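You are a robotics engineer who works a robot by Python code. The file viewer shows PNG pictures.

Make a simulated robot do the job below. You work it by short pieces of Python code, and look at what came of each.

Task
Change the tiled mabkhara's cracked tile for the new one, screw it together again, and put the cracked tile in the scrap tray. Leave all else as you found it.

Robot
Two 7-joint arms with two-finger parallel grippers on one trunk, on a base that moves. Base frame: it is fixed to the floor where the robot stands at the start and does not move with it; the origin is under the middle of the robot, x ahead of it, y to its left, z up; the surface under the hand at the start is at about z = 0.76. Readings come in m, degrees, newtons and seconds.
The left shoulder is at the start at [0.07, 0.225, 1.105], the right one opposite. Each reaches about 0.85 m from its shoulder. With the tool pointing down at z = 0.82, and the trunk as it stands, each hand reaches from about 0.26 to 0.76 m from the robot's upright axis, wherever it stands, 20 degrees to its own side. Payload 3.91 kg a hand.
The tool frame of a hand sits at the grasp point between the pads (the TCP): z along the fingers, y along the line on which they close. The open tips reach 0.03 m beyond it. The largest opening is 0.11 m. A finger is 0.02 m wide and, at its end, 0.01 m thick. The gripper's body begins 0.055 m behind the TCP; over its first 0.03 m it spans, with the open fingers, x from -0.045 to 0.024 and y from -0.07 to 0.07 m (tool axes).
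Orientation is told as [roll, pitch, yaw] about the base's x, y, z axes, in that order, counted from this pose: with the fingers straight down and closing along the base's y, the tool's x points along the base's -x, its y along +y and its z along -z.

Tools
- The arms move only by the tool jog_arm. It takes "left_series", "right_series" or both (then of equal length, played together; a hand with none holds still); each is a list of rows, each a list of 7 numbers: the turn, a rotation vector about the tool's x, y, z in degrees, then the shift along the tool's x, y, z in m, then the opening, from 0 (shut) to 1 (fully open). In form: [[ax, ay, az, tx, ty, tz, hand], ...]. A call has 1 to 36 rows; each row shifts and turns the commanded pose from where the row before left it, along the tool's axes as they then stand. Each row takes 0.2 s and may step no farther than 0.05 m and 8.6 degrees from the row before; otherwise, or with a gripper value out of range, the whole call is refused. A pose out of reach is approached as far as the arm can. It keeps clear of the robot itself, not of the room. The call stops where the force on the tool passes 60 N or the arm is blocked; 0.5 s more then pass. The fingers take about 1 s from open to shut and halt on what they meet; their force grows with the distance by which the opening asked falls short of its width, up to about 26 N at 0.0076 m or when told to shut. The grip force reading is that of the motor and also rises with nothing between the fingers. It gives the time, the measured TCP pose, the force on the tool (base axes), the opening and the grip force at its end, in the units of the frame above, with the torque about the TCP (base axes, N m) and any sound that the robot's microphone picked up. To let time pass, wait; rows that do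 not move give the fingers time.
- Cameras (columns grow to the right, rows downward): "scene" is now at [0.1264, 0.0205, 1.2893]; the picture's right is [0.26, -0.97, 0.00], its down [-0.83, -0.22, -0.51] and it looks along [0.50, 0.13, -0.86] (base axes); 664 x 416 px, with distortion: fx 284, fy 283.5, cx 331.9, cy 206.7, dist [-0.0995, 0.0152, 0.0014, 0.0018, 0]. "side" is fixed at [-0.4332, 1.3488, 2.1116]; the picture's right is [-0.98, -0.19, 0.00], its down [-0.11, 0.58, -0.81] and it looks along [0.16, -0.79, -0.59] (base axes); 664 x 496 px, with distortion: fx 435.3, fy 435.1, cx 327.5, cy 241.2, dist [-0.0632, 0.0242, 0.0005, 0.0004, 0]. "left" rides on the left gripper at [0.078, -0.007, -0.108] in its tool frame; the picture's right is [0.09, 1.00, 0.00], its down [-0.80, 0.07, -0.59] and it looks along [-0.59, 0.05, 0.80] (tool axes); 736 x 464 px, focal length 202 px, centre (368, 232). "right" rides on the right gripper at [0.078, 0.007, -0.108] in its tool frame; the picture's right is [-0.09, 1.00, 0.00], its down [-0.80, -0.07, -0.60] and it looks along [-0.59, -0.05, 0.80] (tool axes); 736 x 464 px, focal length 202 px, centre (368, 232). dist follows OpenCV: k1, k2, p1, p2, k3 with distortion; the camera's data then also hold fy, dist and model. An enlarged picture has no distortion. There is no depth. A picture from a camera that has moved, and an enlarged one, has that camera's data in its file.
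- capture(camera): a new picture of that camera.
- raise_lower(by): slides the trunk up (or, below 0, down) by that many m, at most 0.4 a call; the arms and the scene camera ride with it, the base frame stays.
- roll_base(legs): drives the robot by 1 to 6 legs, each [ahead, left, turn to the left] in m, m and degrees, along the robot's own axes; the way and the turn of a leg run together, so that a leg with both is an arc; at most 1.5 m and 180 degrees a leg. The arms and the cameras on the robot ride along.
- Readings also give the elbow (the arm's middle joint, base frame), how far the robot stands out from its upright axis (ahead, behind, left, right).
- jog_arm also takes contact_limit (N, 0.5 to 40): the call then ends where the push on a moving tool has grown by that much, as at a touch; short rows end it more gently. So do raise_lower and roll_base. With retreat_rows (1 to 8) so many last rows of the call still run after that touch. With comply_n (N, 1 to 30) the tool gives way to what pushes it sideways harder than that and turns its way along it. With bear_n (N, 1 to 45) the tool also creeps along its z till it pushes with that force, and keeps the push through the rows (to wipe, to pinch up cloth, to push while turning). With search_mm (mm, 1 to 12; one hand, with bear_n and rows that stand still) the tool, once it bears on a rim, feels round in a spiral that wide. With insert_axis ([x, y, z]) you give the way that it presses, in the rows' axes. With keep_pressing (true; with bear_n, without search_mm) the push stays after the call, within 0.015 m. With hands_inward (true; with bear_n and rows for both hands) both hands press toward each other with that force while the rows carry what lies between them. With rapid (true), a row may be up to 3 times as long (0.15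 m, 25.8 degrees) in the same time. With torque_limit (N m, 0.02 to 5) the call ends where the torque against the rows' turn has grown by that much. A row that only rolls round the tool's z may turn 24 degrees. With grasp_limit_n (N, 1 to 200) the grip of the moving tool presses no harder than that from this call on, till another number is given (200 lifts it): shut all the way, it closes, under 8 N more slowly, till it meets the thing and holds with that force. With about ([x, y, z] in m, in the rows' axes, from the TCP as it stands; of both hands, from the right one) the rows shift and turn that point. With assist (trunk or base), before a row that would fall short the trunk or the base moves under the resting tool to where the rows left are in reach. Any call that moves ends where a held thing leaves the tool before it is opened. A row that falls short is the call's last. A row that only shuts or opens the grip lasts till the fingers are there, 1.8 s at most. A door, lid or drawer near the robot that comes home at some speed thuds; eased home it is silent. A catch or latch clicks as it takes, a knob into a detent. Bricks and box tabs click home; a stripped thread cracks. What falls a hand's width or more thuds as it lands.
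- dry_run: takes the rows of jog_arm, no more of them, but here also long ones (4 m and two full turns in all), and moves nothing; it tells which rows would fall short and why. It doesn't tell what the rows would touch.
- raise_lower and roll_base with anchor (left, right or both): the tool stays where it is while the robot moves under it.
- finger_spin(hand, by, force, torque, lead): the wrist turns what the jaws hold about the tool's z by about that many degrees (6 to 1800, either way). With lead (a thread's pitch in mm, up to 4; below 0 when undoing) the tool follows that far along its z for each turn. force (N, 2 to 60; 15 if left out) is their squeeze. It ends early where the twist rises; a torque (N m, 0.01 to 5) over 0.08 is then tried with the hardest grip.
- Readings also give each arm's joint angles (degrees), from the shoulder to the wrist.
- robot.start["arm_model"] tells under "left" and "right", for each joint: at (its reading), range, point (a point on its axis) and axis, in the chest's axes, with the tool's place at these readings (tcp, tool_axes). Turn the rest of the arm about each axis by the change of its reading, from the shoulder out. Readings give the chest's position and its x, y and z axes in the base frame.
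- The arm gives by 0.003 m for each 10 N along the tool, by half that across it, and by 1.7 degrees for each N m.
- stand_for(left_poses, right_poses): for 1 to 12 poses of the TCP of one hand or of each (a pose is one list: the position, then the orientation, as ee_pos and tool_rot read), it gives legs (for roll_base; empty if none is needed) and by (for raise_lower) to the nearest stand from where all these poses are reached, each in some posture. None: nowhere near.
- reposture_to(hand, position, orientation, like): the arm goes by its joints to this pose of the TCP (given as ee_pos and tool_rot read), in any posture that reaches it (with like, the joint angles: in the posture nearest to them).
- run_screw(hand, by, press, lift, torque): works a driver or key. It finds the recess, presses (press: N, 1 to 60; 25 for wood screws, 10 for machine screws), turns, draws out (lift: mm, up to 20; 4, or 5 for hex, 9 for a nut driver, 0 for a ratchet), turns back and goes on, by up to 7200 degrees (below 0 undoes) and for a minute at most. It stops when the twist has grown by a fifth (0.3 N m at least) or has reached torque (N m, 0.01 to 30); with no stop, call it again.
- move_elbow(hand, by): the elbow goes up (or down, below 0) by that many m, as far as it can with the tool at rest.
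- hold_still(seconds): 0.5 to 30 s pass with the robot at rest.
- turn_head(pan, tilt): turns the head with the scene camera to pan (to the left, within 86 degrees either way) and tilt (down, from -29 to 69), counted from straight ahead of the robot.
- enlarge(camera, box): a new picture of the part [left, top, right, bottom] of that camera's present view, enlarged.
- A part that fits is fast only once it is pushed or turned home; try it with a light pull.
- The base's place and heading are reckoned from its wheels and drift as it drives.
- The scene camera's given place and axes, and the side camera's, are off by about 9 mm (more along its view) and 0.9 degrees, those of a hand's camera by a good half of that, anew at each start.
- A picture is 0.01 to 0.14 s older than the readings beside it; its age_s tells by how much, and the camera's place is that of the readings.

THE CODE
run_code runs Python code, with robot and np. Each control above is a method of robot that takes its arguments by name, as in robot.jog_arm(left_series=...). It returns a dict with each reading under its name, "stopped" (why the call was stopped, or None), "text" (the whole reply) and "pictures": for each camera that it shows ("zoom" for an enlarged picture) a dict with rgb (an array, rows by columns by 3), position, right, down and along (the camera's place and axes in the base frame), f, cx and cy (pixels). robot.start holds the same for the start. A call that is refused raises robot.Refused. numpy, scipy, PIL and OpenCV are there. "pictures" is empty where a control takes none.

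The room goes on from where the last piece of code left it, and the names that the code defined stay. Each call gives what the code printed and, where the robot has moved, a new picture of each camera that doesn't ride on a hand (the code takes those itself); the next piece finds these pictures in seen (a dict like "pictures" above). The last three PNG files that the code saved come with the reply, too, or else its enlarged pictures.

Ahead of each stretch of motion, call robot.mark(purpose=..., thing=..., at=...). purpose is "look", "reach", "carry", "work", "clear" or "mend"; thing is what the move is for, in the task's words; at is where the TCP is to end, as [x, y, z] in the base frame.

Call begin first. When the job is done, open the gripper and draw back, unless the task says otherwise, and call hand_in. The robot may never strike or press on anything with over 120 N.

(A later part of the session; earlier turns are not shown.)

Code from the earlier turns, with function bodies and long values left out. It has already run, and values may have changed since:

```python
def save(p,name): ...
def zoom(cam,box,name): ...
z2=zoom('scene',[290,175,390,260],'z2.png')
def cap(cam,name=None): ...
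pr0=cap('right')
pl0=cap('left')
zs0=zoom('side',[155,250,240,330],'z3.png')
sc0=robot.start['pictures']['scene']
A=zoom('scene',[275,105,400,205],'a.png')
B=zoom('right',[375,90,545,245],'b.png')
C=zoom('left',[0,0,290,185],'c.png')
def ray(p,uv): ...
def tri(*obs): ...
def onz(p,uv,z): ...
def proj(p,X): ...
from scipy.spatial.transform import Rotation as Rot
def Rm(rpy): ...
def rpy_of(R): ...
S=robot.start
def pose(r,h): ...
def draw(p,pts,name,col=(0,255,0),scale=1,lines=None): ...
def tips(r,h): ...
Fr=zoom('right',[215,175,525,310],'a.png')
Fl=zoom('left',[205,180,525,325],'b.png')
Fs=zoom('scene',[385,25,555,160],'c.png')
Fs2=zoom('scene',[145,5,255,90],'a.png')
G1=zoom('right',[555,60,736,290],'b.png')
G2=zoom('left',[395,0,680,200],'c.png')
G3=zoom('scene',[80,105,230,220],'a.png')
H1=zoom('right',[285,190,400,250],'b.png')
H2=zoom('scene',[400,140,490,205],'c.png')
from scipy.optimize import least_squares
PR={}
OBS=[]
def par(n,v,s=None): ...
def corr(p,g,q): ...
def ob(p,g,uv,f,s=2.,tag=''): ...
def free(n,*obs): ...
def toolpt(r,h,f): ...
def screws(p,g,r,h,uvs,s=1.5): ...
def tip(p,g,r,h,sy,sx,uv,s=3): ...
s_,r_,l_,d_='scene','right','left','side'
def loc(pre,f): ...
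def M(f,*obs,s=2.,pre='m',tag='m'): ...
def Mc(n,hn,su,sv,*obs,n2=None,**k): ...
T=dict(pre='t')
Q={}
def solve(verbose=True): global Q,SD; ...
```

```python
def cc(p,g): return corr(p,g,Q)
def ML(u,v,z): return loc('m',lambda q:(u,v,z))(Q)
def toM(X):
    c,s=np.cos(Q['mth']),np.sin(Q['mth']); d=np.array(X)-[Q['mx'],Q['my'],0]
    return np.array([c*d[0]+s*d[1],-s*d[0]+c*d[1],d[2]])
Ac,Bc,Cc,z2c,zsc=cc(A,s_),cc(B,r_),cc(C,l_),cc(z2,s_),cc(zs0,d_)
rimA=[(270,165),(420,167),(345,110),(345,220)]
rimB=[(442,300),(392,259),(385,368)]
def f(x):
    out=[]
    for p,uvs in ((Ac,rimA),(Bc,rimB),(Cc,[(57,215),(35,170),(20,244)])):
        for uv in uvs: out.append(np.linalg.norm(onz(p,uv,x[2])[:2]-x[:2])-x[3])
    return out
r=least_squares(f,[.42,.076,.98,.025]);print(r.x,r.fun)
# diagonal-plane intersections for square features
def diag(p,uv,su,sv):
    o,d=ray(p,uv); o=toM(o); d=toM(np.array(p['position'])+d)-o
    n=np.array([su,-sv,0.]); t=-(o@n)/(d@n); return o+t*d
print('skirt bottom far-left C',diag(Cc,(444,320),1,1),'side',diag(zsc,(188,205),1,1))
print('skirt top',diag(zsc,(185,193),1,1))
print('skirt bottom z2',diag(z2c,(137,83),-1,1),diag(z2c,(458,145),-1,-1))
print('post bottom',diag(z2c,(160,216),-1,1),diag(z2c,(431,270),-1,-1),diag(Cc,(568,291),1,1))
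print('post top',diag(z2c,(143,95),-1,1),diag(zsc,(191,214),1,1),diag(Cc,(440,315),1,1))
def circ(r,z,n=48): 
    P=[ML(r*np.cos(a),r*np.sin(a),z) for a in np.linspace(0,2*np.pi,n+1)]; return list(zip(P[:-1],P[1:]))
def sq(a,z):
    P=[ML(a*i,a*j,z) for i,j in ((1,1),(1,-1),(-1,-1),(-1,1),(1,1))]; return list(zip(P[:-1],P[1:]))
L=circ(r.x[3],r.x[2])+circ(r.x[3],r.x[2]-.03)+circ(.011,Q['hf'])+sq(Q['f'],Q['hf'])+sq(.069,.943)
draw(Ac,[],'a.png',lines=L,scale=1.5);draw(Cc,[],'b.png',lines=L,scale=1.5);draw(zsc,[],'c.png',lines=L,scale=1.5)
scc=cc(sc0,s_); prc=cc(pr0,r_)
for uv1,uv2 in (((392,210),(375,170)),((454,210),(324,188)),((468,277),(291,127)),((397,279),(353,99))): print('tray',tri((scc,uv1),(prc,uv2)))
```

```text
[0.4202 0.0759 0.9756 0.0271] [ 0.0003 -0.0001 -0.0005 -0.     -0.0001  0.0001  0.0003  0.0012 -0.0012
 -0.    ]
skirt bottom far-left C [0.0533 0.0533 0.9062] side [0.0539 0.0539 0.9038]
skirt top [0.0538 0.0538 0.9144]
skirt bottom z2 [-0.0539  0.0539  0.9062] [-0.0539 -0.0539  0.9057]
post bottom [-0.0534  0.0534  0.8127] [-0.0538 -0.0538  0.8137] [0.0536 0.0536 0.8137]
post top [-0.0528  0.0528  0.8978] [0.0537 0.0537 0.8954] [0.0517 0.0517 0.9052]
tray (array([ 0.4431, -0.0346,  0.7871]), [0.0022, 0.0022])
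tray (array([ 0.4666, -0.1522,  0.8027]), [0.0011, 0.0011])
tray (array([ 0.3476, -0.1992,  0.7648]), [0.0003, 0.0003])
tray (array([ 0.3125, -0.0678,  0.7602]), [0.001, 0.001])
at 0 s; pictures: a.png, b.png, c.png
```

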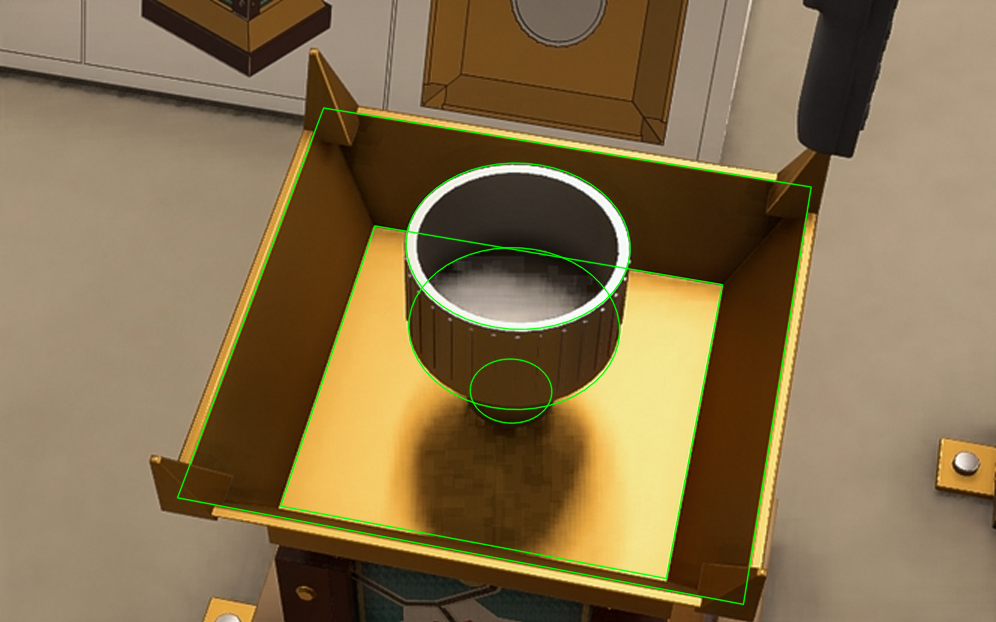

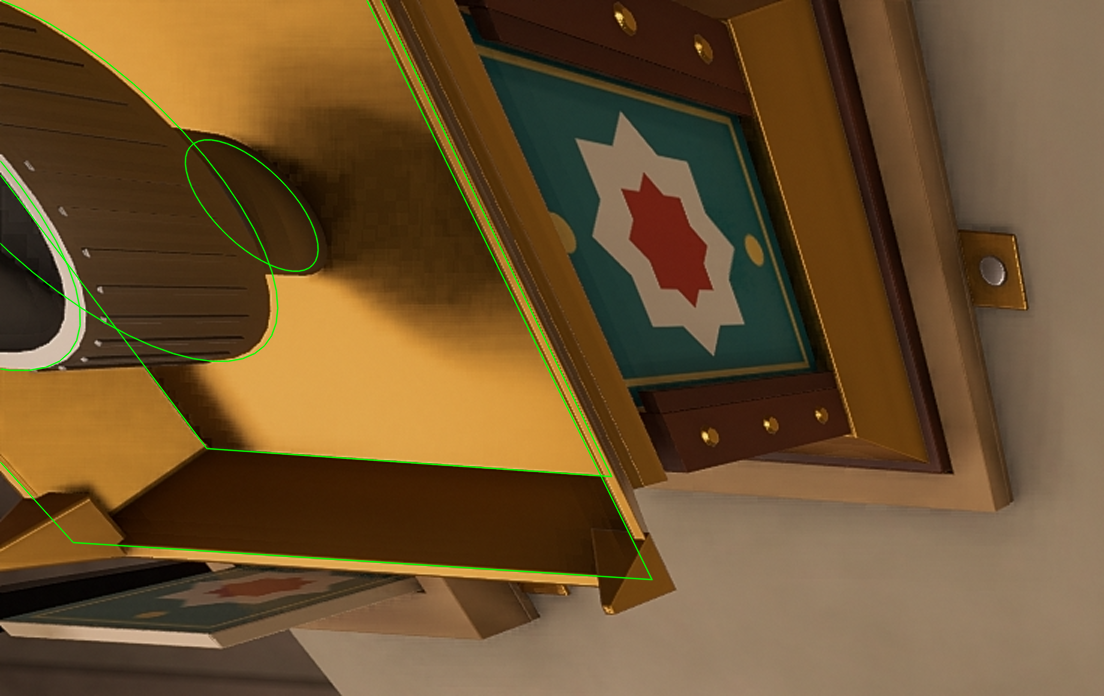

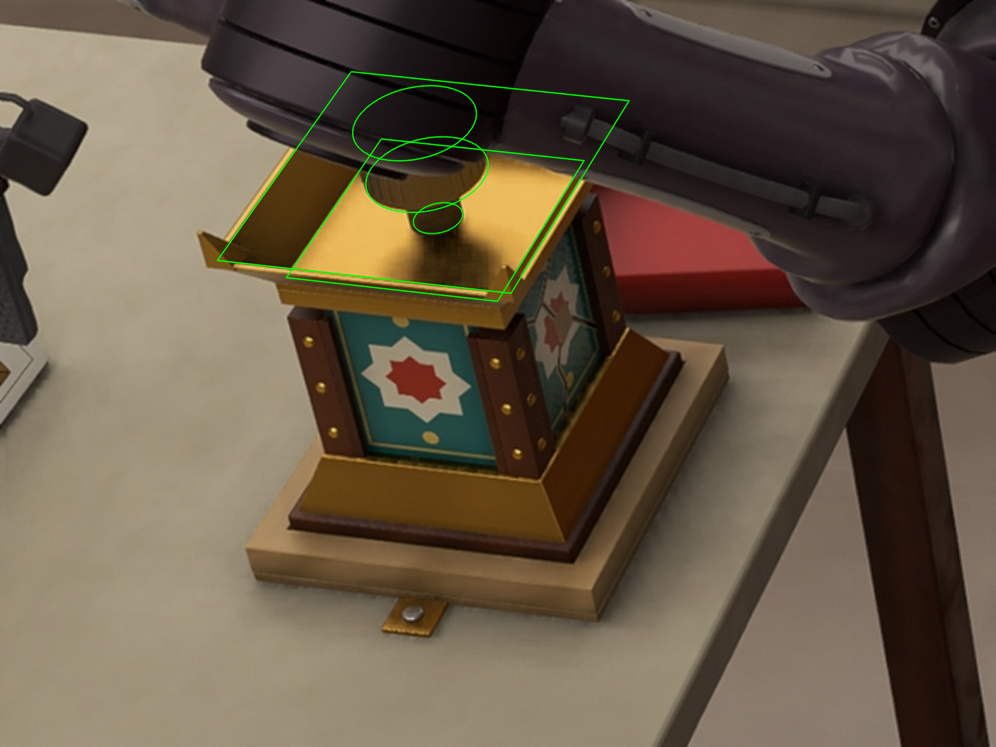

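```python
from scipy.interpolate import PchipInterpolator
last=dict(S)
def upd(r):
    for k,v in r.items():
        if k not in('pictures',): last[k]=v
    return r
def show(r,hs=('left','right')):
    print('stopped:',r.get('stopped'),'t',r.get('t'))
    for h in hs:
        print(h,*[f"{k}={r.get(h+'_'+k)}" for k in ('ee_pos','tool_rot','force','torque','finger_gap','finger_force','joint angles')])
    for ln in r['text'].split('\n'):
        if not any(ln.startswith(k) for k in ('left_','right_','t:','trunk','robot x','stands','chest','head')): print('  >',ln)
def rows_from(P0,R0_,poses):
    rows=[];P,R=P0,R0_
    for Pn,Rn,g in poses:
        rv=Rot.from_matrix(R.T@Rn).as_rotvec(degrees=True); t=R.T@(Pn-P)
        rows.append([*map(float,rv),*map(float,t),float(np.clip(g,0,1))]); P,R=Pn,Rn
    return rows
GR={'left':1.,'right':1.}
def plan(h,wps,step=.03,ang=6.5,n=None,start=None,ease=True):
    """wps: (pos, R or rpy or None, grip or None); smooth path through them"""
    P0,Ra=start if start is not None else pose(last,h)
    Ps=[P0];Rs=[Ra];gs=[GR[h]]
    for p,r,g in wps:
        Ps.append(np.array(p,float)); Rs.append(Rs[-1] if r is None else (np.array(r) if np.ndim(r)==2 else Rm(r))); gs.append(gs[-1] if g is None else g)
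    rv=[Rot.from_matrix(R@Ra.T).as_rotvec() for R in Rs]
    d=[max(np.linalg.norm(Ps[i+1]-Ps[i])/step,np.degrees(Rot.from_matrix(Rs[i+1]@Rs[i].T).magnitude())/ang,.3) for i in range(len(Ps)-1)]
    s=np.r_[0,np.cumsum(d)]
    F=PchipInterpolator(s,np.c_[np.array(Ps),np.array(rv),gs])
    if n is None: n=int(np.ceil(s[-1]*(1.15 if ease else 1)))+(1 if ease else 0)
    w=np.ones(n)
    if ease and n>=4: w[0]=.55;w[-1]=.35;w[-2]=.75
    u=np.cumsum(w)/w.sum()*s[-1]
    return rows_from(P0,Ra,[(x[:3],Rot.from_rotvec(x[3:6]).as_matrix()@Ra,x[6]) for x in F(u)])
def jog(left=None,right=None,**k):
    a={}
    if left and right:
        n=max(len(left),len(right))
        left=left+[[0,0,0,0,0,0,left[-1][6]]]*(n-len(left)); right=right+[[0,0,0,0,0,0,right[-1][6]]]*(n-len(right))
    if left: a['left_series']=left
    if right: a['right_series']=right
    r=upd(robot.jog_arm(**a,**k))
    if left: GR['left']=left[-1][6]
    if right: GR['right']=right[-1][6]
    show(r,[h for h,x in (('left',left),('right',right)) if x]); return r
def dry(h,wps):
    P0,Ra=pose(last,h)
    rows=rows_from(P0,Ra,[(np.array(p,float),np.array(r) if np.ndim(r)==2 else Rm(r),1) for p,r in wps])
    print(robot.dry_run(**{h+'_series':rows})['text'])
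print('card',[onz(scc,uv,.76) for uv in ((224,110),(378,128))], 'table corners',[onz(scc,uv,.76) for uv in ((479,309),(470,101),(0,208))])
print('tray rim',[onz(scc,uv,.785) for uv in ((391,210),(455,209),(468,278),(397,280))],[onz(prc,uv,.785) for uv in ((376,171),(323,189),(290,126),(354,98))])
dry('right',[((.42,-.22,1.08),(0,0,-88)),((.375,.075,1.02),(0,0,-88)),((.375,.075,.92),(0,0,-88)),((.375,.075,1.03),(0,0,-88)),((.39,-.11,.95),(0,0,-88)),((.39,-.11,.87),(0,0,-88)),((.558,-.135,.95),(0,0,-88)),((.558,-.135,.87),(0,0,-88)),((.558,-.135,.95),(0,0,-88)),((.375,.075,1.03),(0,0,-88))])
dry('left',[((.42,.076,1.04),(0,0,0)),((.42,.076,.968),(0,0,0)),((.42,.076,1.03),(0,0,0)),((.40,.29,1.0),(0,0,0)),((.40,.29,.81),(0,0,0)),((.40,.29,.92),(0,0,0)),((.418,.18,.99),(-38,0,2)),((.418,.151,.948),(-38,0,2)),((.418,.151,1.0),(-38,0,2)),((.42,.39,1.03),(-38,0,2))])
print(Rm((-38,0,2)))
```

```text
card [array([0.666 , 0.4644, 0.76  ]), array([0.7008, 0.0354, 0.76  ])] table corners [array([ 0.2925, -0.2239,  0.76  ]), array([ 0.8906, -0.2089,  0.76  ]), array([0.2257, 0.8865, 0.76  ])]
tray rim [array([ 0.4448, -0.0308,  0.785 ]), array([ 0.4817, -0.1615,  0.785 ]), array([ 0.3372, -0.1912,  0.785 ]), array([ 0.3023, -0.0632,  0.785 ])] [array([ 0.4454, -0.0346,  0.785 ]), array([ 0.4767, -0.1588,  0.785 ]), array([ 0.3431, -0.1931,  0.785 ]), array([ 0.3095, -0.0651,  0.785 ])]
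every row is in reach
left hand would fall short: row 1, 2, 3, 4 (row 1: joint 2, 5 at its end (1 is at the shoulder); short by 0.079 m and 0.0 degrees; another posture of the arm reaches the last pose; with assist the robot looks for a place from which the rows are in reach)
[[-0.9994 -0.0275  0.0215]
 [-0.0349  0.7875 -0.6153]
 [ 0.     -0.6157 -0.788 ]]
at 0 s; pictures: scene, side
```

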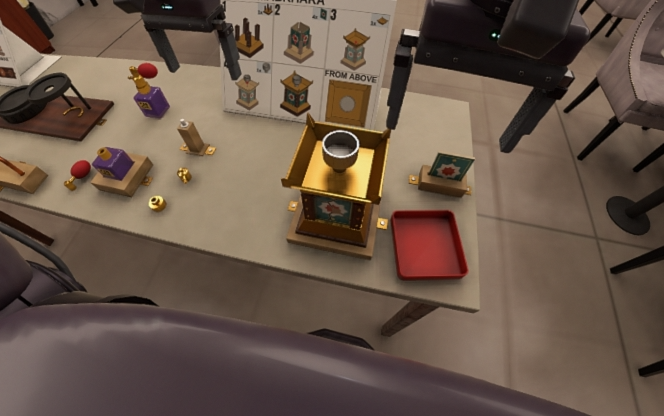

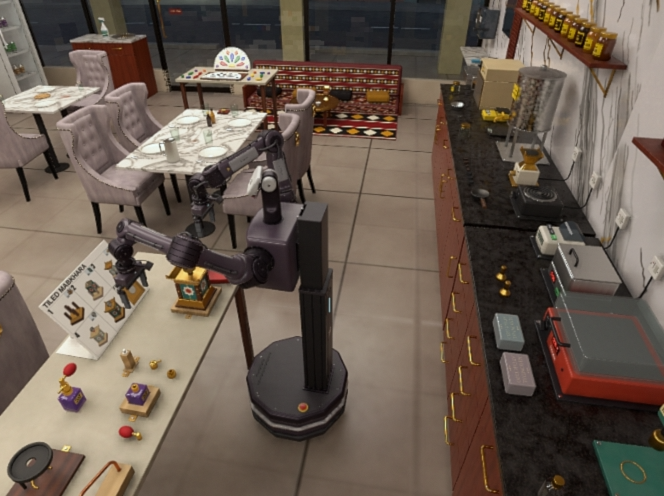

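```python
AM=S['arm_model']
def fk(h,q,chest=None,dz=0):
    m=AM[h]; R=np.eye(3); t=np.zeros(3); pts=[]
    for a,p,q0,qi in zip(m['axis'],m['point'],m['at'],q):
        a=np.array(a)/np.linalg.norm(a); p=np.array(p)
        pts.append(R@p+t)
        Ri=Rot.from_rotvec(a*np.radians(qi-q0)).as_matrix()
        t=R@(p-Ri@p)+t; R=R@Ri
    Ca=np.array(S['chest axes']).T; Cp=np.array(S['chest position'])+[0,0,dz]
    return Ca@(R@np.array(m['tcp'])+t)+Cp, Ca@R@np.array(m['tool_axes']).T, [Ca@p+Cp for p in pts]
print(fk('left',S['left_joint angles'])[:2], fk('right',S['right_joint angles'])[:2])
def ik(h,P,R,q0,dz=0,wm=.02):
    rg=np.array(AM[h]['range']); mid=rg.mean(1); hw=(rg[:,1]-rg[:,0])/2
    def f(q):
        p,r,_=fk(h,q,dz=dz)
        return np.r_[(p-P)*100,Rot.from_matrix(r@R.T).as_rotvec()*20,wm*((q-mid)/hw)**3]
    r=least_squares(f,np.clip(q0,rg[:,0]+.1,rg[:,1]-.1),bounds=(rg[:,0],rg[:,1]),max_nfev=60)
    return r.x,np.linalg.norm(r.fun[:6])
rng=np.random.default_rng(0)
for dz in (0,.1,.2):
    q=np.array(S['left_joint angles'])
    q,e=ik('left',np.array([.42,.076,1.04]),Rm((0,0,0)),q,dz); print(dz,'from now',q.round(),round(e,3),fk('left',q,dz=dz)[2][3])
    for k in range(5):
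        rg=np.array(AM['left']['range']); q,e=ik('left',np.array([.42,.076,1.04]),Rm((0,0,0)),rng.uniform(rg[:,0],rg[:,1]),dz)
        if e<.05: print('    ',q.round(),fk('left',q,dz=dz)[2][3])
print(robot.stand_for(left_poses=[[.42,.076,1.04,0,0,0],[.42,.076,.968,0,0,0],[.4,.29,.81,0,0,0],[.418,.151,.948,-38,0,2]],right_poses=[[.375,.075,1.03,0,0,-88],[.558,-.135,.87,0,0,-88]])['text'])
```

```text
(array([0.4904, 0.3309, 1.0411]), array([[-1.    , -0.0009,  0.0031],
       [-0.0009,  1.    ,  0.0003],
       [-0.0031,  0.0002, -1.    ]])) (array([ 0.3676, -0.051 ,  1.1064]), array([[-1.    ,  0.0033,  0.0029],
       [ 0.0033,  1.    ,  0.0017],
       [-0.0029,  0.0017, -1.    ]]))
0 from now [-50. 147.  80. 110. -84.  35. 168.] 2.371 [0.2717 0.3717 1.2712]
     [ 144.   22. -117.  107.  -72.   46.  170.] [0.2451 0.3208 1.3287]
0.1 from now [-66. 147.  82. 113. -83.  20. 171.] 1.588 [0.3097 0.3716 1.3089]
     [ 150.   10. -141.  116.  -35.   40. -172.] [0.2312 0.2666 1.4545]
     [ 150.   10. -141.  116.  -35.   40. -172.] [0.2312 0.2666 1.4545]
0.2 from now [-66. 147.  63. 117. -63.  11. 172.] 2.747 [0.3113 0.3732 1.4029]
     [ 106.   26. -109.  110.  -74.   10.  172.] [0.3366 0.3415 1.3759]
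legs: []
by: 0.0
at 0 s; pictures: scene, side
```

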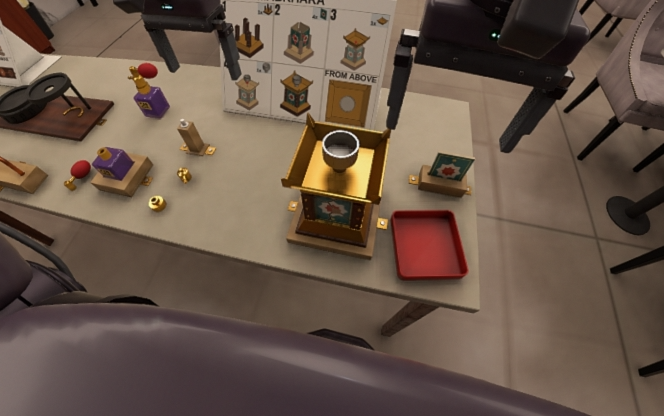

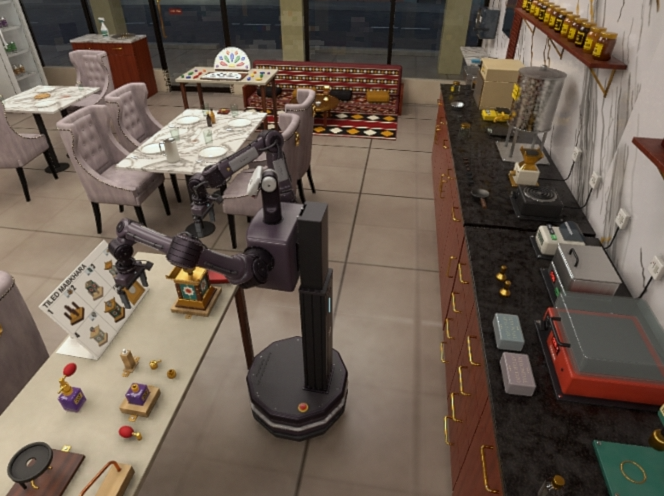

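```python
Y=-88
dry('right',[((.42,.076,1.04),(0,0,Y)),((.42,.076,.968),(0,0,Y)),((.42,.076,1.045),(0,0,Y)),((.605,-.01,1.03),(0,0,Y)),((.605,-.01,.81),(0,0,Y)),((.605,-.01,1.0),(0,0,Y)),((.45,-.15,1.04),(0,0,Y)),((.375,.075,1.0),(0,0,Y)),((.375,.075,.92),(0,0,Y)),((.375,.075,1.04),(0,0,Y))])
dry('left',[((.418,.20,1.01),(-38,0,2)),((.418,.151,.948),(-38,0,2)),((.418,.151,.99),(-38,0,2)),((.42,.39,1.02),(-38,0,2))])
q=np.array(S['right_joint angles'])
for P in ((.42,.076,1.04),(.42,.076,.968),(.605,-.01,.81),(.375,.075,.92),(.558,-.135,.87)):
    q,e=ik('right',np.array(P),Rm((0,0,Y)),q);print(P,q.round(),round(e,3),fk('right',q)[2][3])
q=np.array(S['left_joint angles'])
for P in ((.418,.20,1.01),(.418,.151,.948),(.418,.151,.99),(.42,.39,1.02)):
    q,e=ik('left',np.array(P),Rm((-38,0,2)),q);print(P,q.round(),round(e,3),fk('left',q)[2][3])
```

```text
every row is in reach
every row is in reach
(0.42, 0.076, 1.04) [ 143.   -4. -116.   88.  -61.   54.  -88.] 0.0 [ 0.2545 -0.1861  1.3381]
(0.42, 0.076, 0.968) [ 133.   -3. -114.   92.  -61.   42.  -85.] 0.0 [ 0.2925 -0.1901  1.3028]
(0.605, -0.01, 0.81) [ 101.   -9. -129.   46.  -65.   35. -123.] 0.0 [ 0.3606 -0.165   1.146 ]
(0.375, 0.075, 0.92) [ 128.   -2. -111.  102.  -60.   32.  -77.] 0.0 [ 0.3108 -0.1986  1.2814]
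(0.558, -0.135, 0.87) [ 116.   19. -128.   81.  -65.   29. -121.] 0.0 [ 0.3341 -0.3056  1.2216]
(0.418, 0.2, 1.01) [-24. 112.  36. 119. -52.  46. 154.] 0.0 [0.1345 0.4979 1.212 ]
(0.418, 0.151, 0.948) [-36. 117.  37. 123. -38.  35. 161.] 0.0 [0.1699 0.4854 1.2156]
(0.418, 0.151, 0.99) [-33. 116.  42. 122. -44.  40. 163.] 0.0 [0.1613 0.4873 1.2187]
(0.42, 0.39, 1.02) [ -4. 124.  -4.  97. -56.  69. 120.] 0.0 [0.0998 0.4739 1.2703]
at 0 s; pictures: scene, side
```

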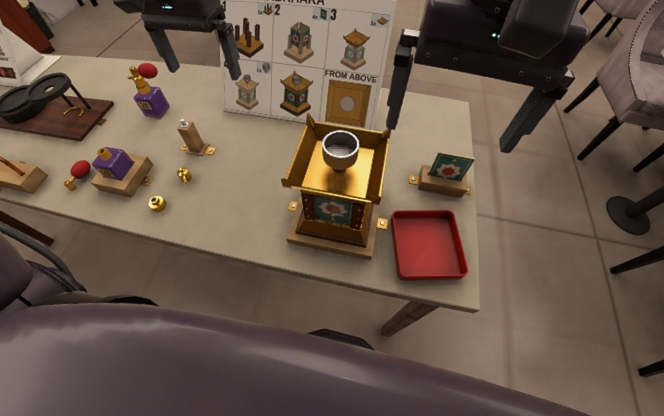

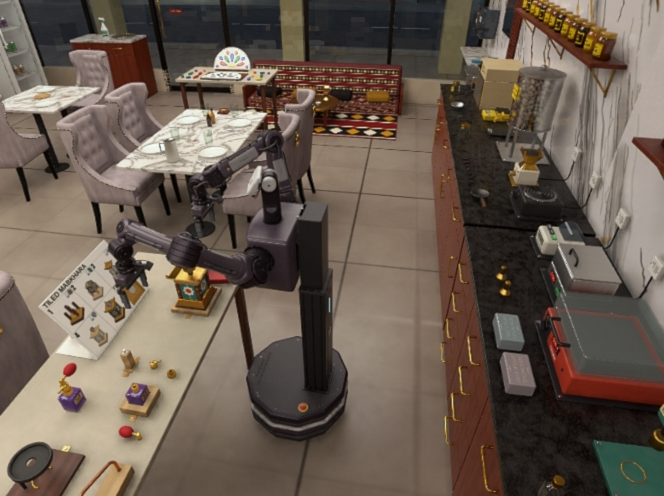

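```python
robot.mark(purpose='reach',thing='screw cup of the mabkhara',at=[.4204,.076,.968])
r=jog(right=plan('right',[((.412,.055,1.06),(0,0,-66),.8),((.4204,.076,1.025),(0,0,Y),.7)],ang=7))
R1=dict(last)
p1=cap('right','a.png')
B1=zoom('right',[250,110,480,270],'b.png')
A1=zoom('scene',[275,80,405,190],'c.png')
```

```text
stopped: None t 5.0
right ee_pos=[0.4194, 0.0741, 1.0255] tool_rot=[0.0, -0.1, -88.2] force=[-0.5, 0.7, -0.8] torque=[0.0, -0.01, 0.01] finger_gap=0.0769 finger_force=0.0 joint angles=[140.8, -2.4, -113.4, 90.4, -63.1, 50.4, -87.5]
  > right joints allow a turn about the tool's z of: [270.0, -120.0]
at 5 s; pictures: scene, side, a.png, b.png, c.png
```

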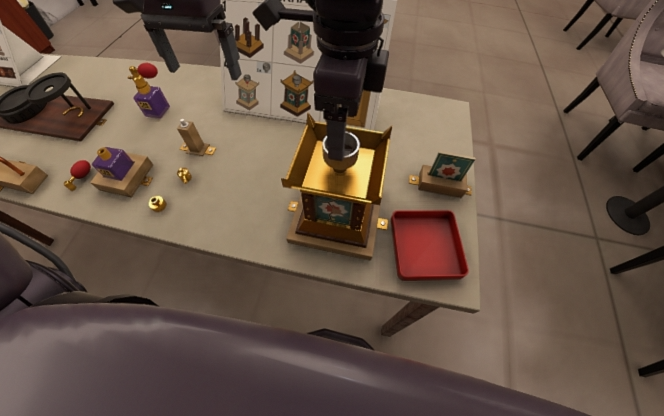

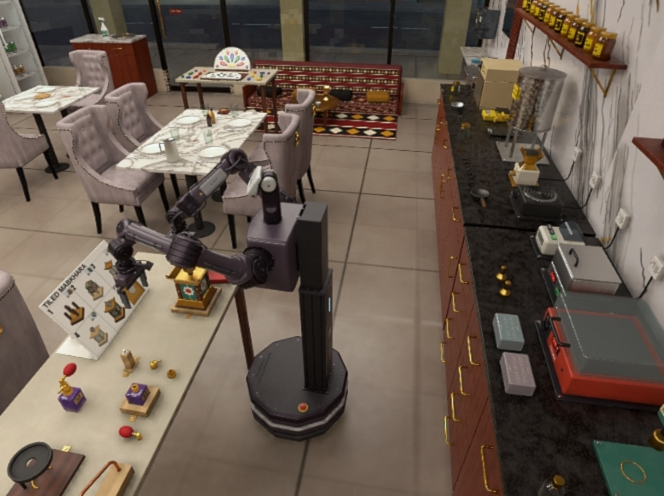

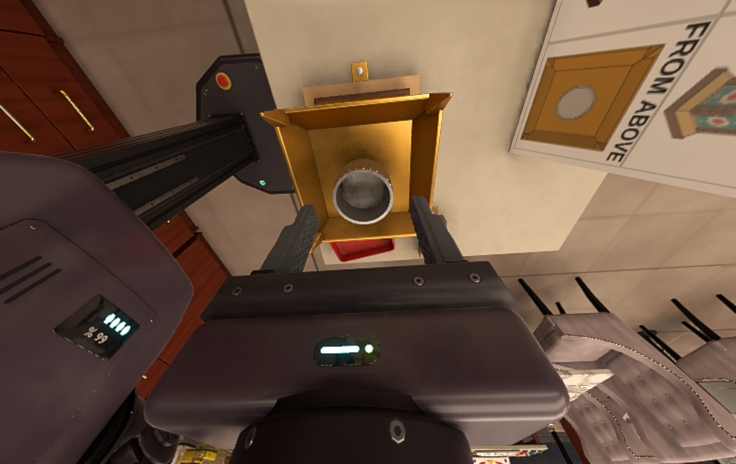

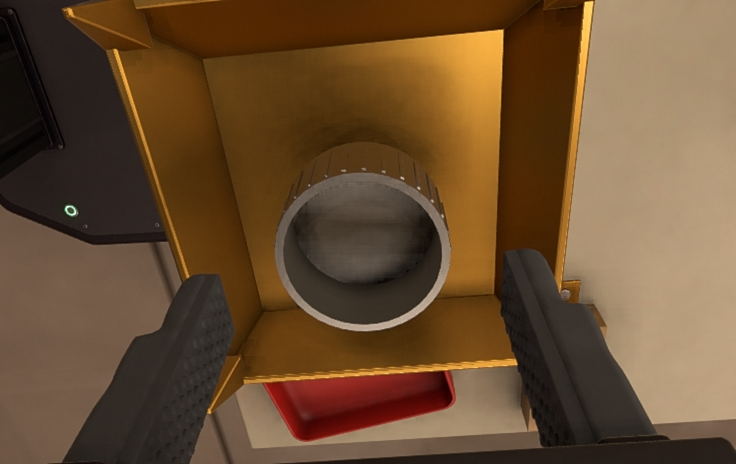

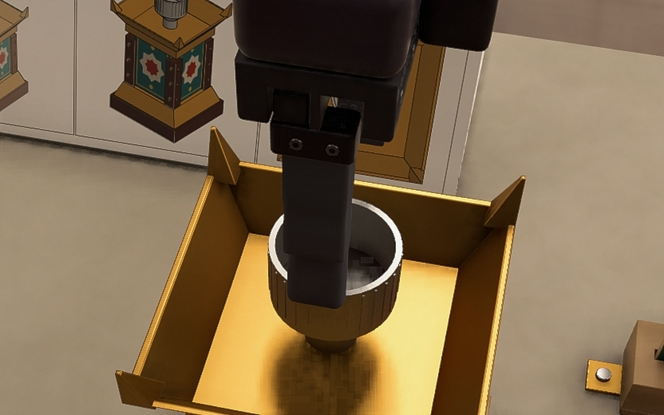

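```python
B1c=cc(B1,r_)
L=circ(.0271,.9756)+sq(Q['f'],Q['hf'])+sq(.0705,.942)
draw(B1c,[ML(i*Q['s'],j*Q['s'],Q['hs']) for i in(1,-1) for j in (1,-1)]+tips(R1,'right'),'a.png',lines=L,scale=1.5)
A1c=cc(A1,s_)
draw(A1c,tips(R1,'right'),'b.png',lines=L,scale=1.5)
B1b=zoom('right',[245,50,475,200],'c.png')
print(A1['position'],A1['along'],A['position'],A['along']); print(last['text'])
```

```text
[0.127  0.0213 1.2892] [ 0.4964  0.1308 -0.8582] [0.1264 0.0205 1.2893] [ 0.4969  0.1313 -0.8578]
t: 5.0
left_ee_pos: [0.4945, 0.3333, 1.0385]
left_tool_rot: [-0.1, 0.1, 0.1]
left_force: [-0.2, 0.4, 1.2]
left_torque: [0.01, 0.02, -0.05]
left_finger_gap: 0.11
left_finger_force: 0.1
left_joint angles: [-27.8, 142.6, 31.2, 92.1, -78.0, 44.2, 124.4]
left_elbow: [0.1986, 0.3976, 1.3121]
right_ee_pos: [0.4194, 0.0741, 1.0255]
right_tool_rot: [0.0, -0.1, -88.2]
right_force: [-0.5, 0.7, -0.8]
right_torque: [0.0, -0.01, 0.01]
right_finger_gap: 0.0769
right_finger_force: 0.0
right_joint angles: [140.8, -2.4, -113.4, 90.4, -63.1, 50.4, -87.5]
right_elbow: [0.2655, -0.1932, 1.3329]
right joints allow a turn about the tool's z of: [270.0, -120.0]
trunk travel left (down, up): [-0.6, 0.34]
robot x, y, heading: [0.0018, 0.0028, -0.1]
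stands out: [0.547, 0.265, 0.481, 0.284]
chest position: [0.0042, 0.0019, 1.1049]
chest axes: [[1.0, 0.0, -0.0038], [0.0, 1.0, -0.0017], [0.0038, 0.0017, 1.0]]
head pan, tilt: [14.8, 58.9]
at 5 s; pictures: a.png, b.png, c.png
```

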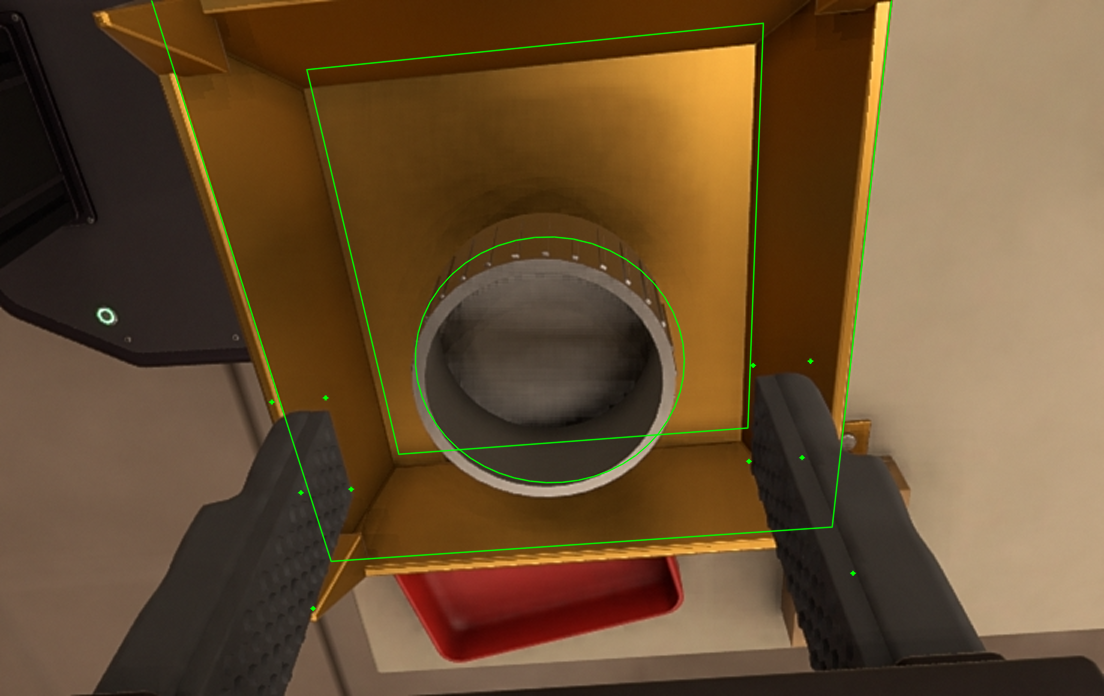

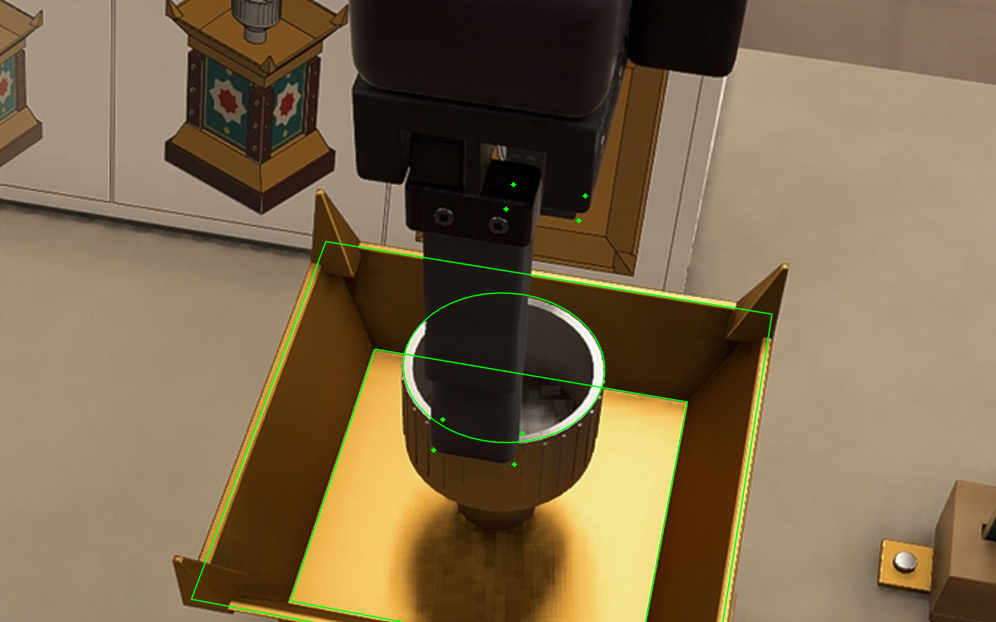

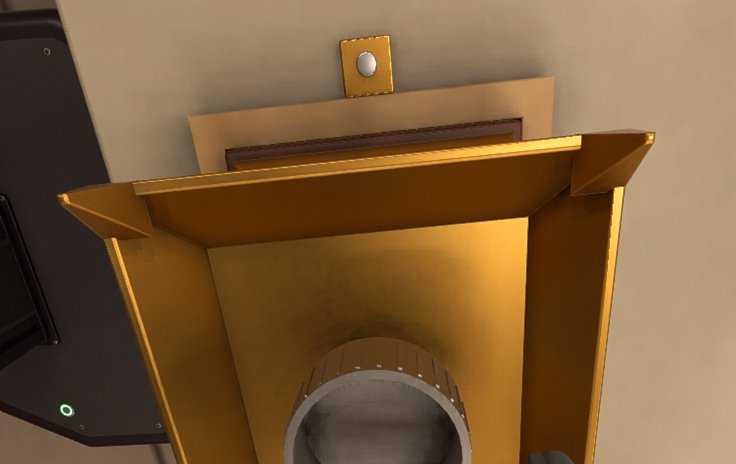

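```python
def shot(n,*pics,st=.001,sr=.15):
    for i in range(3): par(f'{n}_T{i}',0,st); par(f'{n}_R{i}',0,np.radians(sr))
    for p in pics: p['shot']=n
_corr=corr
def corr(p,g,q):
    o=_corr(p,g,q); n=p.get('shot')
    if n and f'{n}_T0' in q:
        D=Rot.from_rotvec([q[f'{n}_R{i}'] for i in range(3)]).as_matrix()
        o['position']=o['position']+np.array([q[f'{n}_T{i}'] for i in range(3)])
        for k in ('right','down','along'): o[k]=D@o[k]
    return o
shot('r0',B,G1,H1,pr0);shot('l0',C,G2,pl0);shot('r1',B1,B1b,p1,st=.0006);shot('s1',A1,st=.0005,sr=.1)
Mc('f','hf',-1,1,(B1,r_,(203,59)),(B1b,r_,(208,248)));Mc('f','hf',1,1,(B1,r_,(503,29)),(B1b,r_,(527,216)),(A1,s_,(249,233)))
Mc('f','hf',-1,-1,(B1,r_,(263,311)));Mc('f','hf',1,-1,(B1,r_,(494,294)),(A1,s_,(458,268)))
Mc('s','hs',-1,1,(B1,r_,(68,12)),(B1b,r_,(62,199)),(A1,s_,(118,372)));Mc('s','hs',1,1,(B1b,r_,(651,137)),(A1,s_,(213,128)));Mc('s','hs',-1,-1,(B1,r_,(210,411)));Mc('s','hs',1,-1,(A1,s_,(523,177)))
Mc('b','hb',0,1,(B1b,r_,(366,64)));Mc('pu','hp',-1,1,(B1b,r_,(188,117)),n2='pv');Mc('pu','hp',1,1,(B1b,r_,(554,76)),n2='pv')
Mc('hbv','hb',0,1,(B1,r_,(565,294)),(A1,s_,(603,374)),**T)
screws(p1,r_,R1,'right',[None]*4)
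solve()
B1c=cc(B1,r_);Ac=cc(A,s_);Bc=cc(B,r_);Cc=cc(C,l_)
def f(x):
    out=[]
    for p,uvs in ((Ac,rimA),(Bc,rimB),(B1c,[(275,252),(451,248),(362,172),(364,331)])):
        for uv in uvs: out.append(np.linalg.norm(onz(p,uv,x[2])[:2]-x[:2])-x[3])
    return out
r=least_squares(f,[.42,.076,.98,.025]);print(r.x,r.fun); CUP=r.x
```

```text
rms 0.5190636497319809
  off left fhf(1, 1) [402. 318.] [ 5.5209 -0.6429]
  off left puhp(1, 1) [674. 336.] [-9.7168  5.0412]
scene_t0=0.0044(1.0), scene_r0=-0.0006(2.2), scene_t1=-0.0009(1.0), scene_r1=0.0089(2.1), scene_t2=0.0039(1.1), scene_r2=0.0014(1.7), side_t0=-0.0018(7.0), side_r0=0.0039(4.1), side_t1=-0.0009(6.8), side_r1=-0.0035(3.7), side_t2=0.0010(6.8), side_r2=-0.0005(6.1), right_t0=0.0048(0.3), right_r0=-0.0014(2.8), right_t1=-0.0019(0.7), right_r1=-0.0006(2.5), right_t2=-0.0062(1.0), right_r2=-0.0024(2.0), left_t0=0.0026(0.3), left_r0=-0.0028(3.4), left_t1=-0.0055(0.8), left_r1=0.0080(2.8), left_t2=-0.0005(1.0), left_r2=-0.0078(2.4), sx=0.0223(0.6), sz=-0.0626(1.1), y1=0.0252(0.2), y2=0.0460(0.3), fw=0.0091(0.3), fz=0.0300(1.0), P1_0=0.5178(2.1), P1_1=0.4287(2.6), P1_2=0.7613(3.8), peg_0=0.5158(2.0), peg_1=0.4638(2.7), peg_2=0.8560(3.0), P2_0=0.3937(1.4), P2_1=0.5388(3.2), P2_2=0.7623(3.5), ring_0=0.3409(1.1), ring_1=0.4690(2.3), ring_2=0.7832(2.8), bot_0=0.3911(1.3), bot_1=0.5973(3.6), bot_2=0.8578(3.1), mx=0.4199(0.7), my=0.0760(0.4), mth=0.0350(2.6), tx=0.5569(1.3), ty=-0.1342(0.9), tth=0.0338(5.1), s=0.0709(0.3), hs=0.9617(1.4), f=0.0503(0.3), hf=0.9202(1.5), pu=0.0850(0.5), pv=0.0851(0.5), hp=0.7778(1.9), b=0.0972(0.6), hb=0.7625(2.0), sa=0.0450(0.3), sf=0.0541(1.1), h1=0.8859(2.2), h2=0.8577(2.3), h3=0.8301(2.4), tw=0.0368(0.3), tt=0.0026(0.3), th_=0.8636(1.8), hd=0.8500(1.9), hw=0.0496(0.3), hu=0.0249(0.4), hh=0.7896(2.1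), hbv=0.0622(0.6), h0=0.7598(2.3), r0_T0=0.0003(0.8), r0_R0=-0.0005(2.0), r0_T1=0.0000(0.7), r0_R1=-0.0011(2.3), r0_T2=0.0000(0.7), r0_R2=0.0002(2.0), l0_T0=-0.0005(0.9), l0_R0=-0.0002(2.2), l0_T1=-0.0003(0.9), l0_R1=0.0003(2.4), l0_T2=0.0003(0.7), l0_R2=-0.0000(2.3), r1_T0=0.0002(0.6), r1_R0=0.0014(2.6), r1_T1=0.0028(0.9), r1_R1=-0.0016(2.4), r1_T2=0.0003(0.6), r1_R2=-0.0002(2.2), s1_T0=0.0000(0.5), s1_R0=0.0000(1.3), s1_T1=-0.0000(0.4), s1_R1=-0.0002(1.1), s1_T2=0.0000(0.5), s1_R2=-0.0002(1.4)
[0.4199 0.0759 0.976  0.027 ] [ 0.0002  0.     -0.0004 -0.0001 -0.      0.      0.0005 -0.0001 -0.0001
 -0.0002  0.    ]
at 5 s; pictures: none, as the robot has not moved
```

```python
A1b=zoom('scene',[255,0,400,110],'a.png')
A1d=zoom('scene',[300,105,380,175],'b.png')
B1d=zoom('right',[290,160,440,245],'c.png')
for p in (A1b,A1d): p['shot']='s1'
B1d['shot']='r1'
P,R=pose(R1,'right')
def back(p,uv,axis,val):
    o,d=ray(p,uv); o=R.T@(o-P); d=R.T@d; return o+d*(val-o[axis])/d[axis]
A1c=cc(A1,s_)
for uv in ((295,145),(333,150)): print(back(A1c,uv,1,-.0385-.018))
for uv in ((288,290),(346,295),(283,160),(353,168)): print(back(A1c,uv,1,-.0385-.01))
```

```text
[ 0.0056 -0.0565 -0.0495]
[-0.0058 -0.0565 -0.0499]
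[ 0.01   -0.0485  0.0245]
[-0.0111 -0.0485  0.0217]
[ 0.0113 -0.0485 -0.0356]
[-0.0108 -0.0485 -0.0369]
at 5 s; pictures: a.png, b.png, c.png
```

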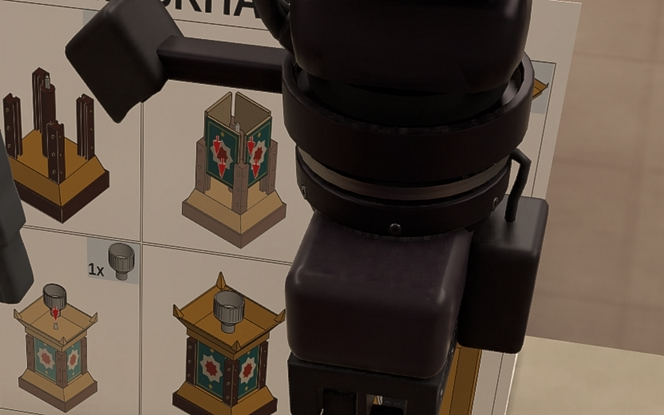

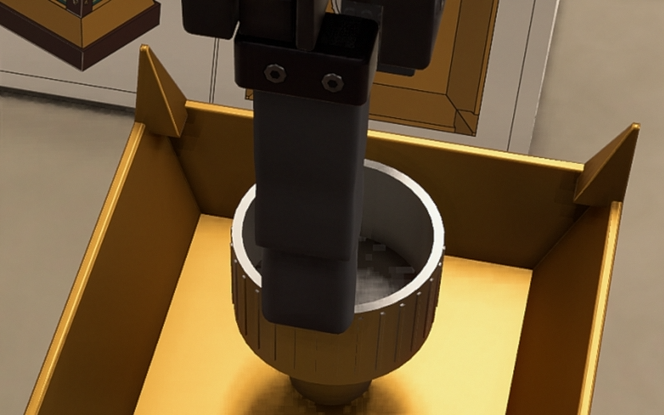

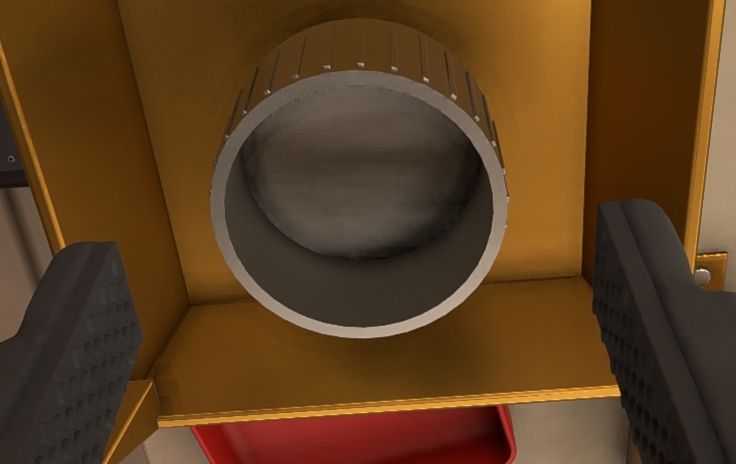

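```python
par('cs',.0057,.001);par('cyo',.018,.004);par('cz',-.0497,.004)
for p,uvs in ((A1,((295,145),(333,150))),(A1d,((274,74),(332,83)))):
    for sg,uv in zip((1,-1),uvs): ob(p,s_,uv,toolpt(R1,'right',lambda q,sg=sg:[sg*q['cs'],-.0385-q['cyo'],q['cz']]),1.5,'cscrew')
for sg,uv in zip((1,-1),((465,157),(479,142))): ob(Fs2,s_,uv,toolpt(S,'left',lambda q,sg=sg:[sg*q['cs'],-.055-q['cyo'],q['cz']]),2.5,'cscrew')
Mc('f','hf',1,1,(A1d,s_,(202,214)));Mc('f','hf',1,-1,(A1d,s_,(533,269)),(B1d,r_,(581,275)));Mc('f','hf',-1,-1,(B1d,r_,(190,304)))
Mc('s','hs',1,1,(A1d,s_,(143,46)));Mc('s','hs',1,-1,(A1d,s_,(636,124)))
par('fz',.03,.003)
OBS[:]=[o for o in OBS if not(o[1]=='left' and o[5].startswith('puhp'))]
def solve(verbose=True,keys=None):
    global Q,SD
    names=list(PR); x0=np.array([Q.get(n,PR[n][0]) for n in names],float)
    def res(x):
        q=dict(zip(names,x)); out=[]; cache={}
        for p,g,uv,f,s,t in OBS:
            if id(p) not in cache: cache[id(p)]=corr(p,g,q)
            out+=list((proj(cache[id(p)],f(q))-uv)/s)
        out+=[(q[n]-PR[n][0])/PR[n][1] for n in names if PR[n][1]]
        return np.array(out)
    r=least_squares(res,x0,x_scale=1e-3)
    Q=dict(zip(names,r.x)); SD=dict(zip(names,np.sqrt(np.diag(np.linalg.pinv(r.jac.T@r.jac)))))
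    e=res(r.x)[:2*len(OBS)].reshape(-1,2)
    print('rms',np.sqrt((e**2).mean()))
    for o,k in zip(OBS,e):
        if np.abs(k).max()>1.6: print('  off',o[1],o[5],o[2],k*o[4])
    if verbose: print(', '.join(f'{n}={Q[n]:.4f}({SD[n]*1000:.1f})' for n in names if keys is None or any(n.startswith(k) for k in keys)))
solve(keys=('scene','right','m','r0','r1','s1','l0','f','sx','sz','c','t','h'))
print(B1['position'],B1['right'],B1['down'],B1['along'], R.T@(B1['position']-P), R.T@B1['along'])
P0,R00=pose(S,'right');print(R00.T@(B['position']-P0),R00.T@B['along'])
```

```text
rms 0.41752753804524995
  off left fhf(1, 1) [402. 318.] [ 4.1843 -0.7475]
scene_t0=0.0043(0.8), scene_r0=0.0010(1.9), scene_t1=-0.0002(1.1), scene_r1=0.0096(1.8), scene_t2=0.0035(1.6), scene_r2=0.0008(1.5), right_t0=0.0048(0.3), right_r0=-0.0019(2.4), right_t1=-0.0019(1.1), right_r1=-0.0005(2.2), right_t2=-0.0068(1.4), right_r2=-0.0028(1.9), sx=0.0226(0.5), sz=-0.0630(1.7), fw=0.0092(0.3), fz=0.0298(1.7), mx=0.4195(0.6), my=0.0755(0.3), mth=0.0350(2.4), tx=0.5564(1.2), ty=-0.1342(0.8), tth=0.0340(4.6), hs=0.9626(1.9), f=0.0502(0.2), hf=0.9213(1.9), hp=0.7797(2.2), hb=0.7640(2.3), h1=0.8876(2.4), h2=0.8595(2.5), h3=0.8320(2.6), tw=0.0367(0.3), tt=0.0026(0.3), th_=0.8650(2.2), hd=0.8514(2.2), hw=0.0495(0.3), hu=0.0248(0.4), hh=0.7912(2.3), hbv=0.0621(0.6), h0=0.7615(2.5), r0_T0=0.0005(0.7), r0_R0=-0.0006(1.9), r0_T1=-0.0002(0.7), r0_R1=-0.0013(2.0), r0_T2=0.0000(0.6), r0_R2=0.0002(1.9), l0_T0=-0.0006(0.8), l0_R0=-0.0008(2.1), l0_T1=-0.0005(0.8), l0_R1=0.0008(2.3), l0_T2=0.0004(0.6), l0_R2=0.0002(2.3), r1_T0=0.0000(0.5), r1_R0=0.0030(2.0), r1_T1=0.0015(0.5), r1_R1=-0.0013(2.0), r1_T2=0.0004(0.5), r1_R2=-0.0003(2.1), s1_T0=0.0001(0.5), s1_R0=0.0003(1.2), s1_T1=-0.0001(0.4), s1_R1=-0.0001(1.0), s1_T2=-0.0002(0.4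), s1_R2=-0.0006(1.3), cs=0.0056(0.2), cyo=0.0169(0.6), cz=-0.0484(1.8)
[0.4239 0.1518 1.1343] [ 0.9984 -0.0564 -0.0027] [-0.0437 -0.8019  0.5959] [-0.0358 -0.5949 -0.803 ] [ 0.0773  0.0069 -0.1089] [-0.5921 -0.0545  0.804 ]
[ 0.0793  0.0063 -0.109 ] [-0.593  -0.0516  0.8036]
at 5 s; pictures: none, as the robot has not moved
```

```python
MOUNT={}
for h,p in (('right',pr0),('left',pl0)):
    P_,R_=pose(S,h); Rc=np.array([p['right'],p['down'],p['along']]).T
    U,_,Vt=np.linalg.svd(R_.T@Rc)
    MOUNT[h]=(np.array([.078,.007 if h=='right' else -.007,-.108]),U@Vt)
    print(h,R_.T@(p['position']-P_),U@Vt)
def tie(p,r,h):
    P_,R_=pose(r,h); p.setdefault('orig',{k:np.array(p[k]) for k in ('position','right','down','along')})
    p['position']=P_+R_@MOUNT[h][0]; p['right'],p['down'],p['along']=(R_@MOUNT[h][1]).T
    return p
for p in (B,G1,H1,pr0,Fr): tie(p,S,'right')
for p in (C,G2,pl0,Fl): tie(p,S,'left')
for p in (B1,B1b,B1d,p1): tie(p,R1,'right')
solve(keys=('scene','right','left','m','r0','r1','s1','l0','f','sx','sz','c','t','h'))
```

```text
right [ 0.0793  0.0063 -0.109 ] [[-0.0883 -0.8003 -0.593 ]
 [ 0.9961 -0.0718 -0.0515]
 [-0.0013 -0.5952  0.8036]]
left [ 0.0768 -0.0079 -0.1084] [[ 0.0875 -0.8005 -0.5929]
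 [ 0.9962  0.0702  0.0523]
 [-0.0002 -0.5952  0.8036]]
rms 0.3965412237044327
  off left fhf(1, 1) [402. 318.] [ 4.4612 -0.7382]
scene_t0=0.0045(0.8), scene_r0=0.0003(1.9), scene_t1=-0.0004(1.1), scene_r1=0.0090(1.8), scene_t2=0.0037(1.6), scene_r2=0.0012(1.5), right_t0=0.0040(0.3), right_r0=-0.0014(2.4), right_t1=-0.0023(1.1), right_r1=-0.0011(2.2), right_t2=-0.0078(1.4), right_r2=-0.0032(1.9), left_t0=0.0017(0.3), left_r0=-0.0025(3.1), left_t1=-0.0043(1.1), left_r1=0.0073(2.5), left_t2=-0.0002(1.4), left_r2=-0.0076(2.2), sx=0.0224(0.5), sz=-0.0627(1.7), fw=0.0092(0.3), fz=0.0299(1.7), mx=0.4196(0.6), my=0.0758(0.3), mth=0.0345(2.4), tx=0.5566(1.2), ty=-0.1342(0.8), tth=0.0338(4.6), hs=0.9619(1.9), f=0.0503(0.2), hf=0.9206(1.9), hp=0.7789(2.3), hb=0.7632(2.3), h1=0.8867(2.4), h2=0.8586(2.5), h3=0.8311(2.6), tw=0.0367(0.3), tt=0.0026(0.3), th_=0.8642(2.2), hd=0.8506(2.2), hw=0.0496(0.3), hu=0.0248(0.4), hh=0.7903(2.3), hbv=0.0621(0.6), h0=0.7605(2.5), r0_T0=0.0003(0.7), r0_R0=0.0001(1.9), r0_T1=-0.0000(0.7), r0_R1=-0.0012(2.0), r0_T2=0.0001(0.6), r0_R2=0.0002(1.9), l0_T0=-0.0005(0.8), l0_R0=-0.0005(2.1), l0_T1=-0.0003(0.8), l0_R1=0.0007(2.3), l0_T2=0.0003(0.6), l0_R2=0.0002(2.3), r1_T0=0.0002(0.5), r1_R0=0.0017(2.0), r1_T1=0.0007(0.5), r1_R1=-0.0003(2.0), r1_T2=0.0004(0.5), r1_R2=0.0004(2.1), s1_T0=0.0000(0.5), s1_R0=0.0004(1.2), s1_T1=-0.0002(0.4), s1_R1=-0.0001(1.0), s1_T2=-0.0002(0.4), s1_R2=-0.0005(1.3), cs=0.0056(0.2), cyo=0.0170(0.6), cz=-0.0482(1.8)
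at 5 s; pictures: none, as the robot has not moved
```

```python
r=jog(right=plan('right',[((.4196,.0756,1.0),(0,0,Y),.68),((.4196,.0756,.969),(0,0,Y),.62)],step=.015))
R2=dict(last)
B2=tie(zoom('right',[270,140,460,280],'a.png'),R2,'right')
A2=zoom('scene',[290,110,390,190],'b.png')
L=circ(.027,.9765)+sq(Q['f'],Q['hf'])
draw(cc(B2,r_),[],'a.png',lines=L)
```

```text
stopped: None t 6.4
right ee_pos=[0.4205, 0.0774, 0.9687] tool_rot=[-0.3, 0.2, -87.7] force=[0.2, -0.2, 0.4] torque=[0.01, -0.01, -0.03] finger_gap=0.0679 finger_force=0.0 joint angles=[134.2, -2.7, -114.5, 93.4, -59.7, 42.5, -84.2]
  > right joints allow a turn about the tool's z of: [260.0, -110.0]
at 6 s; pictures: scene, side, b.png, a.png
```

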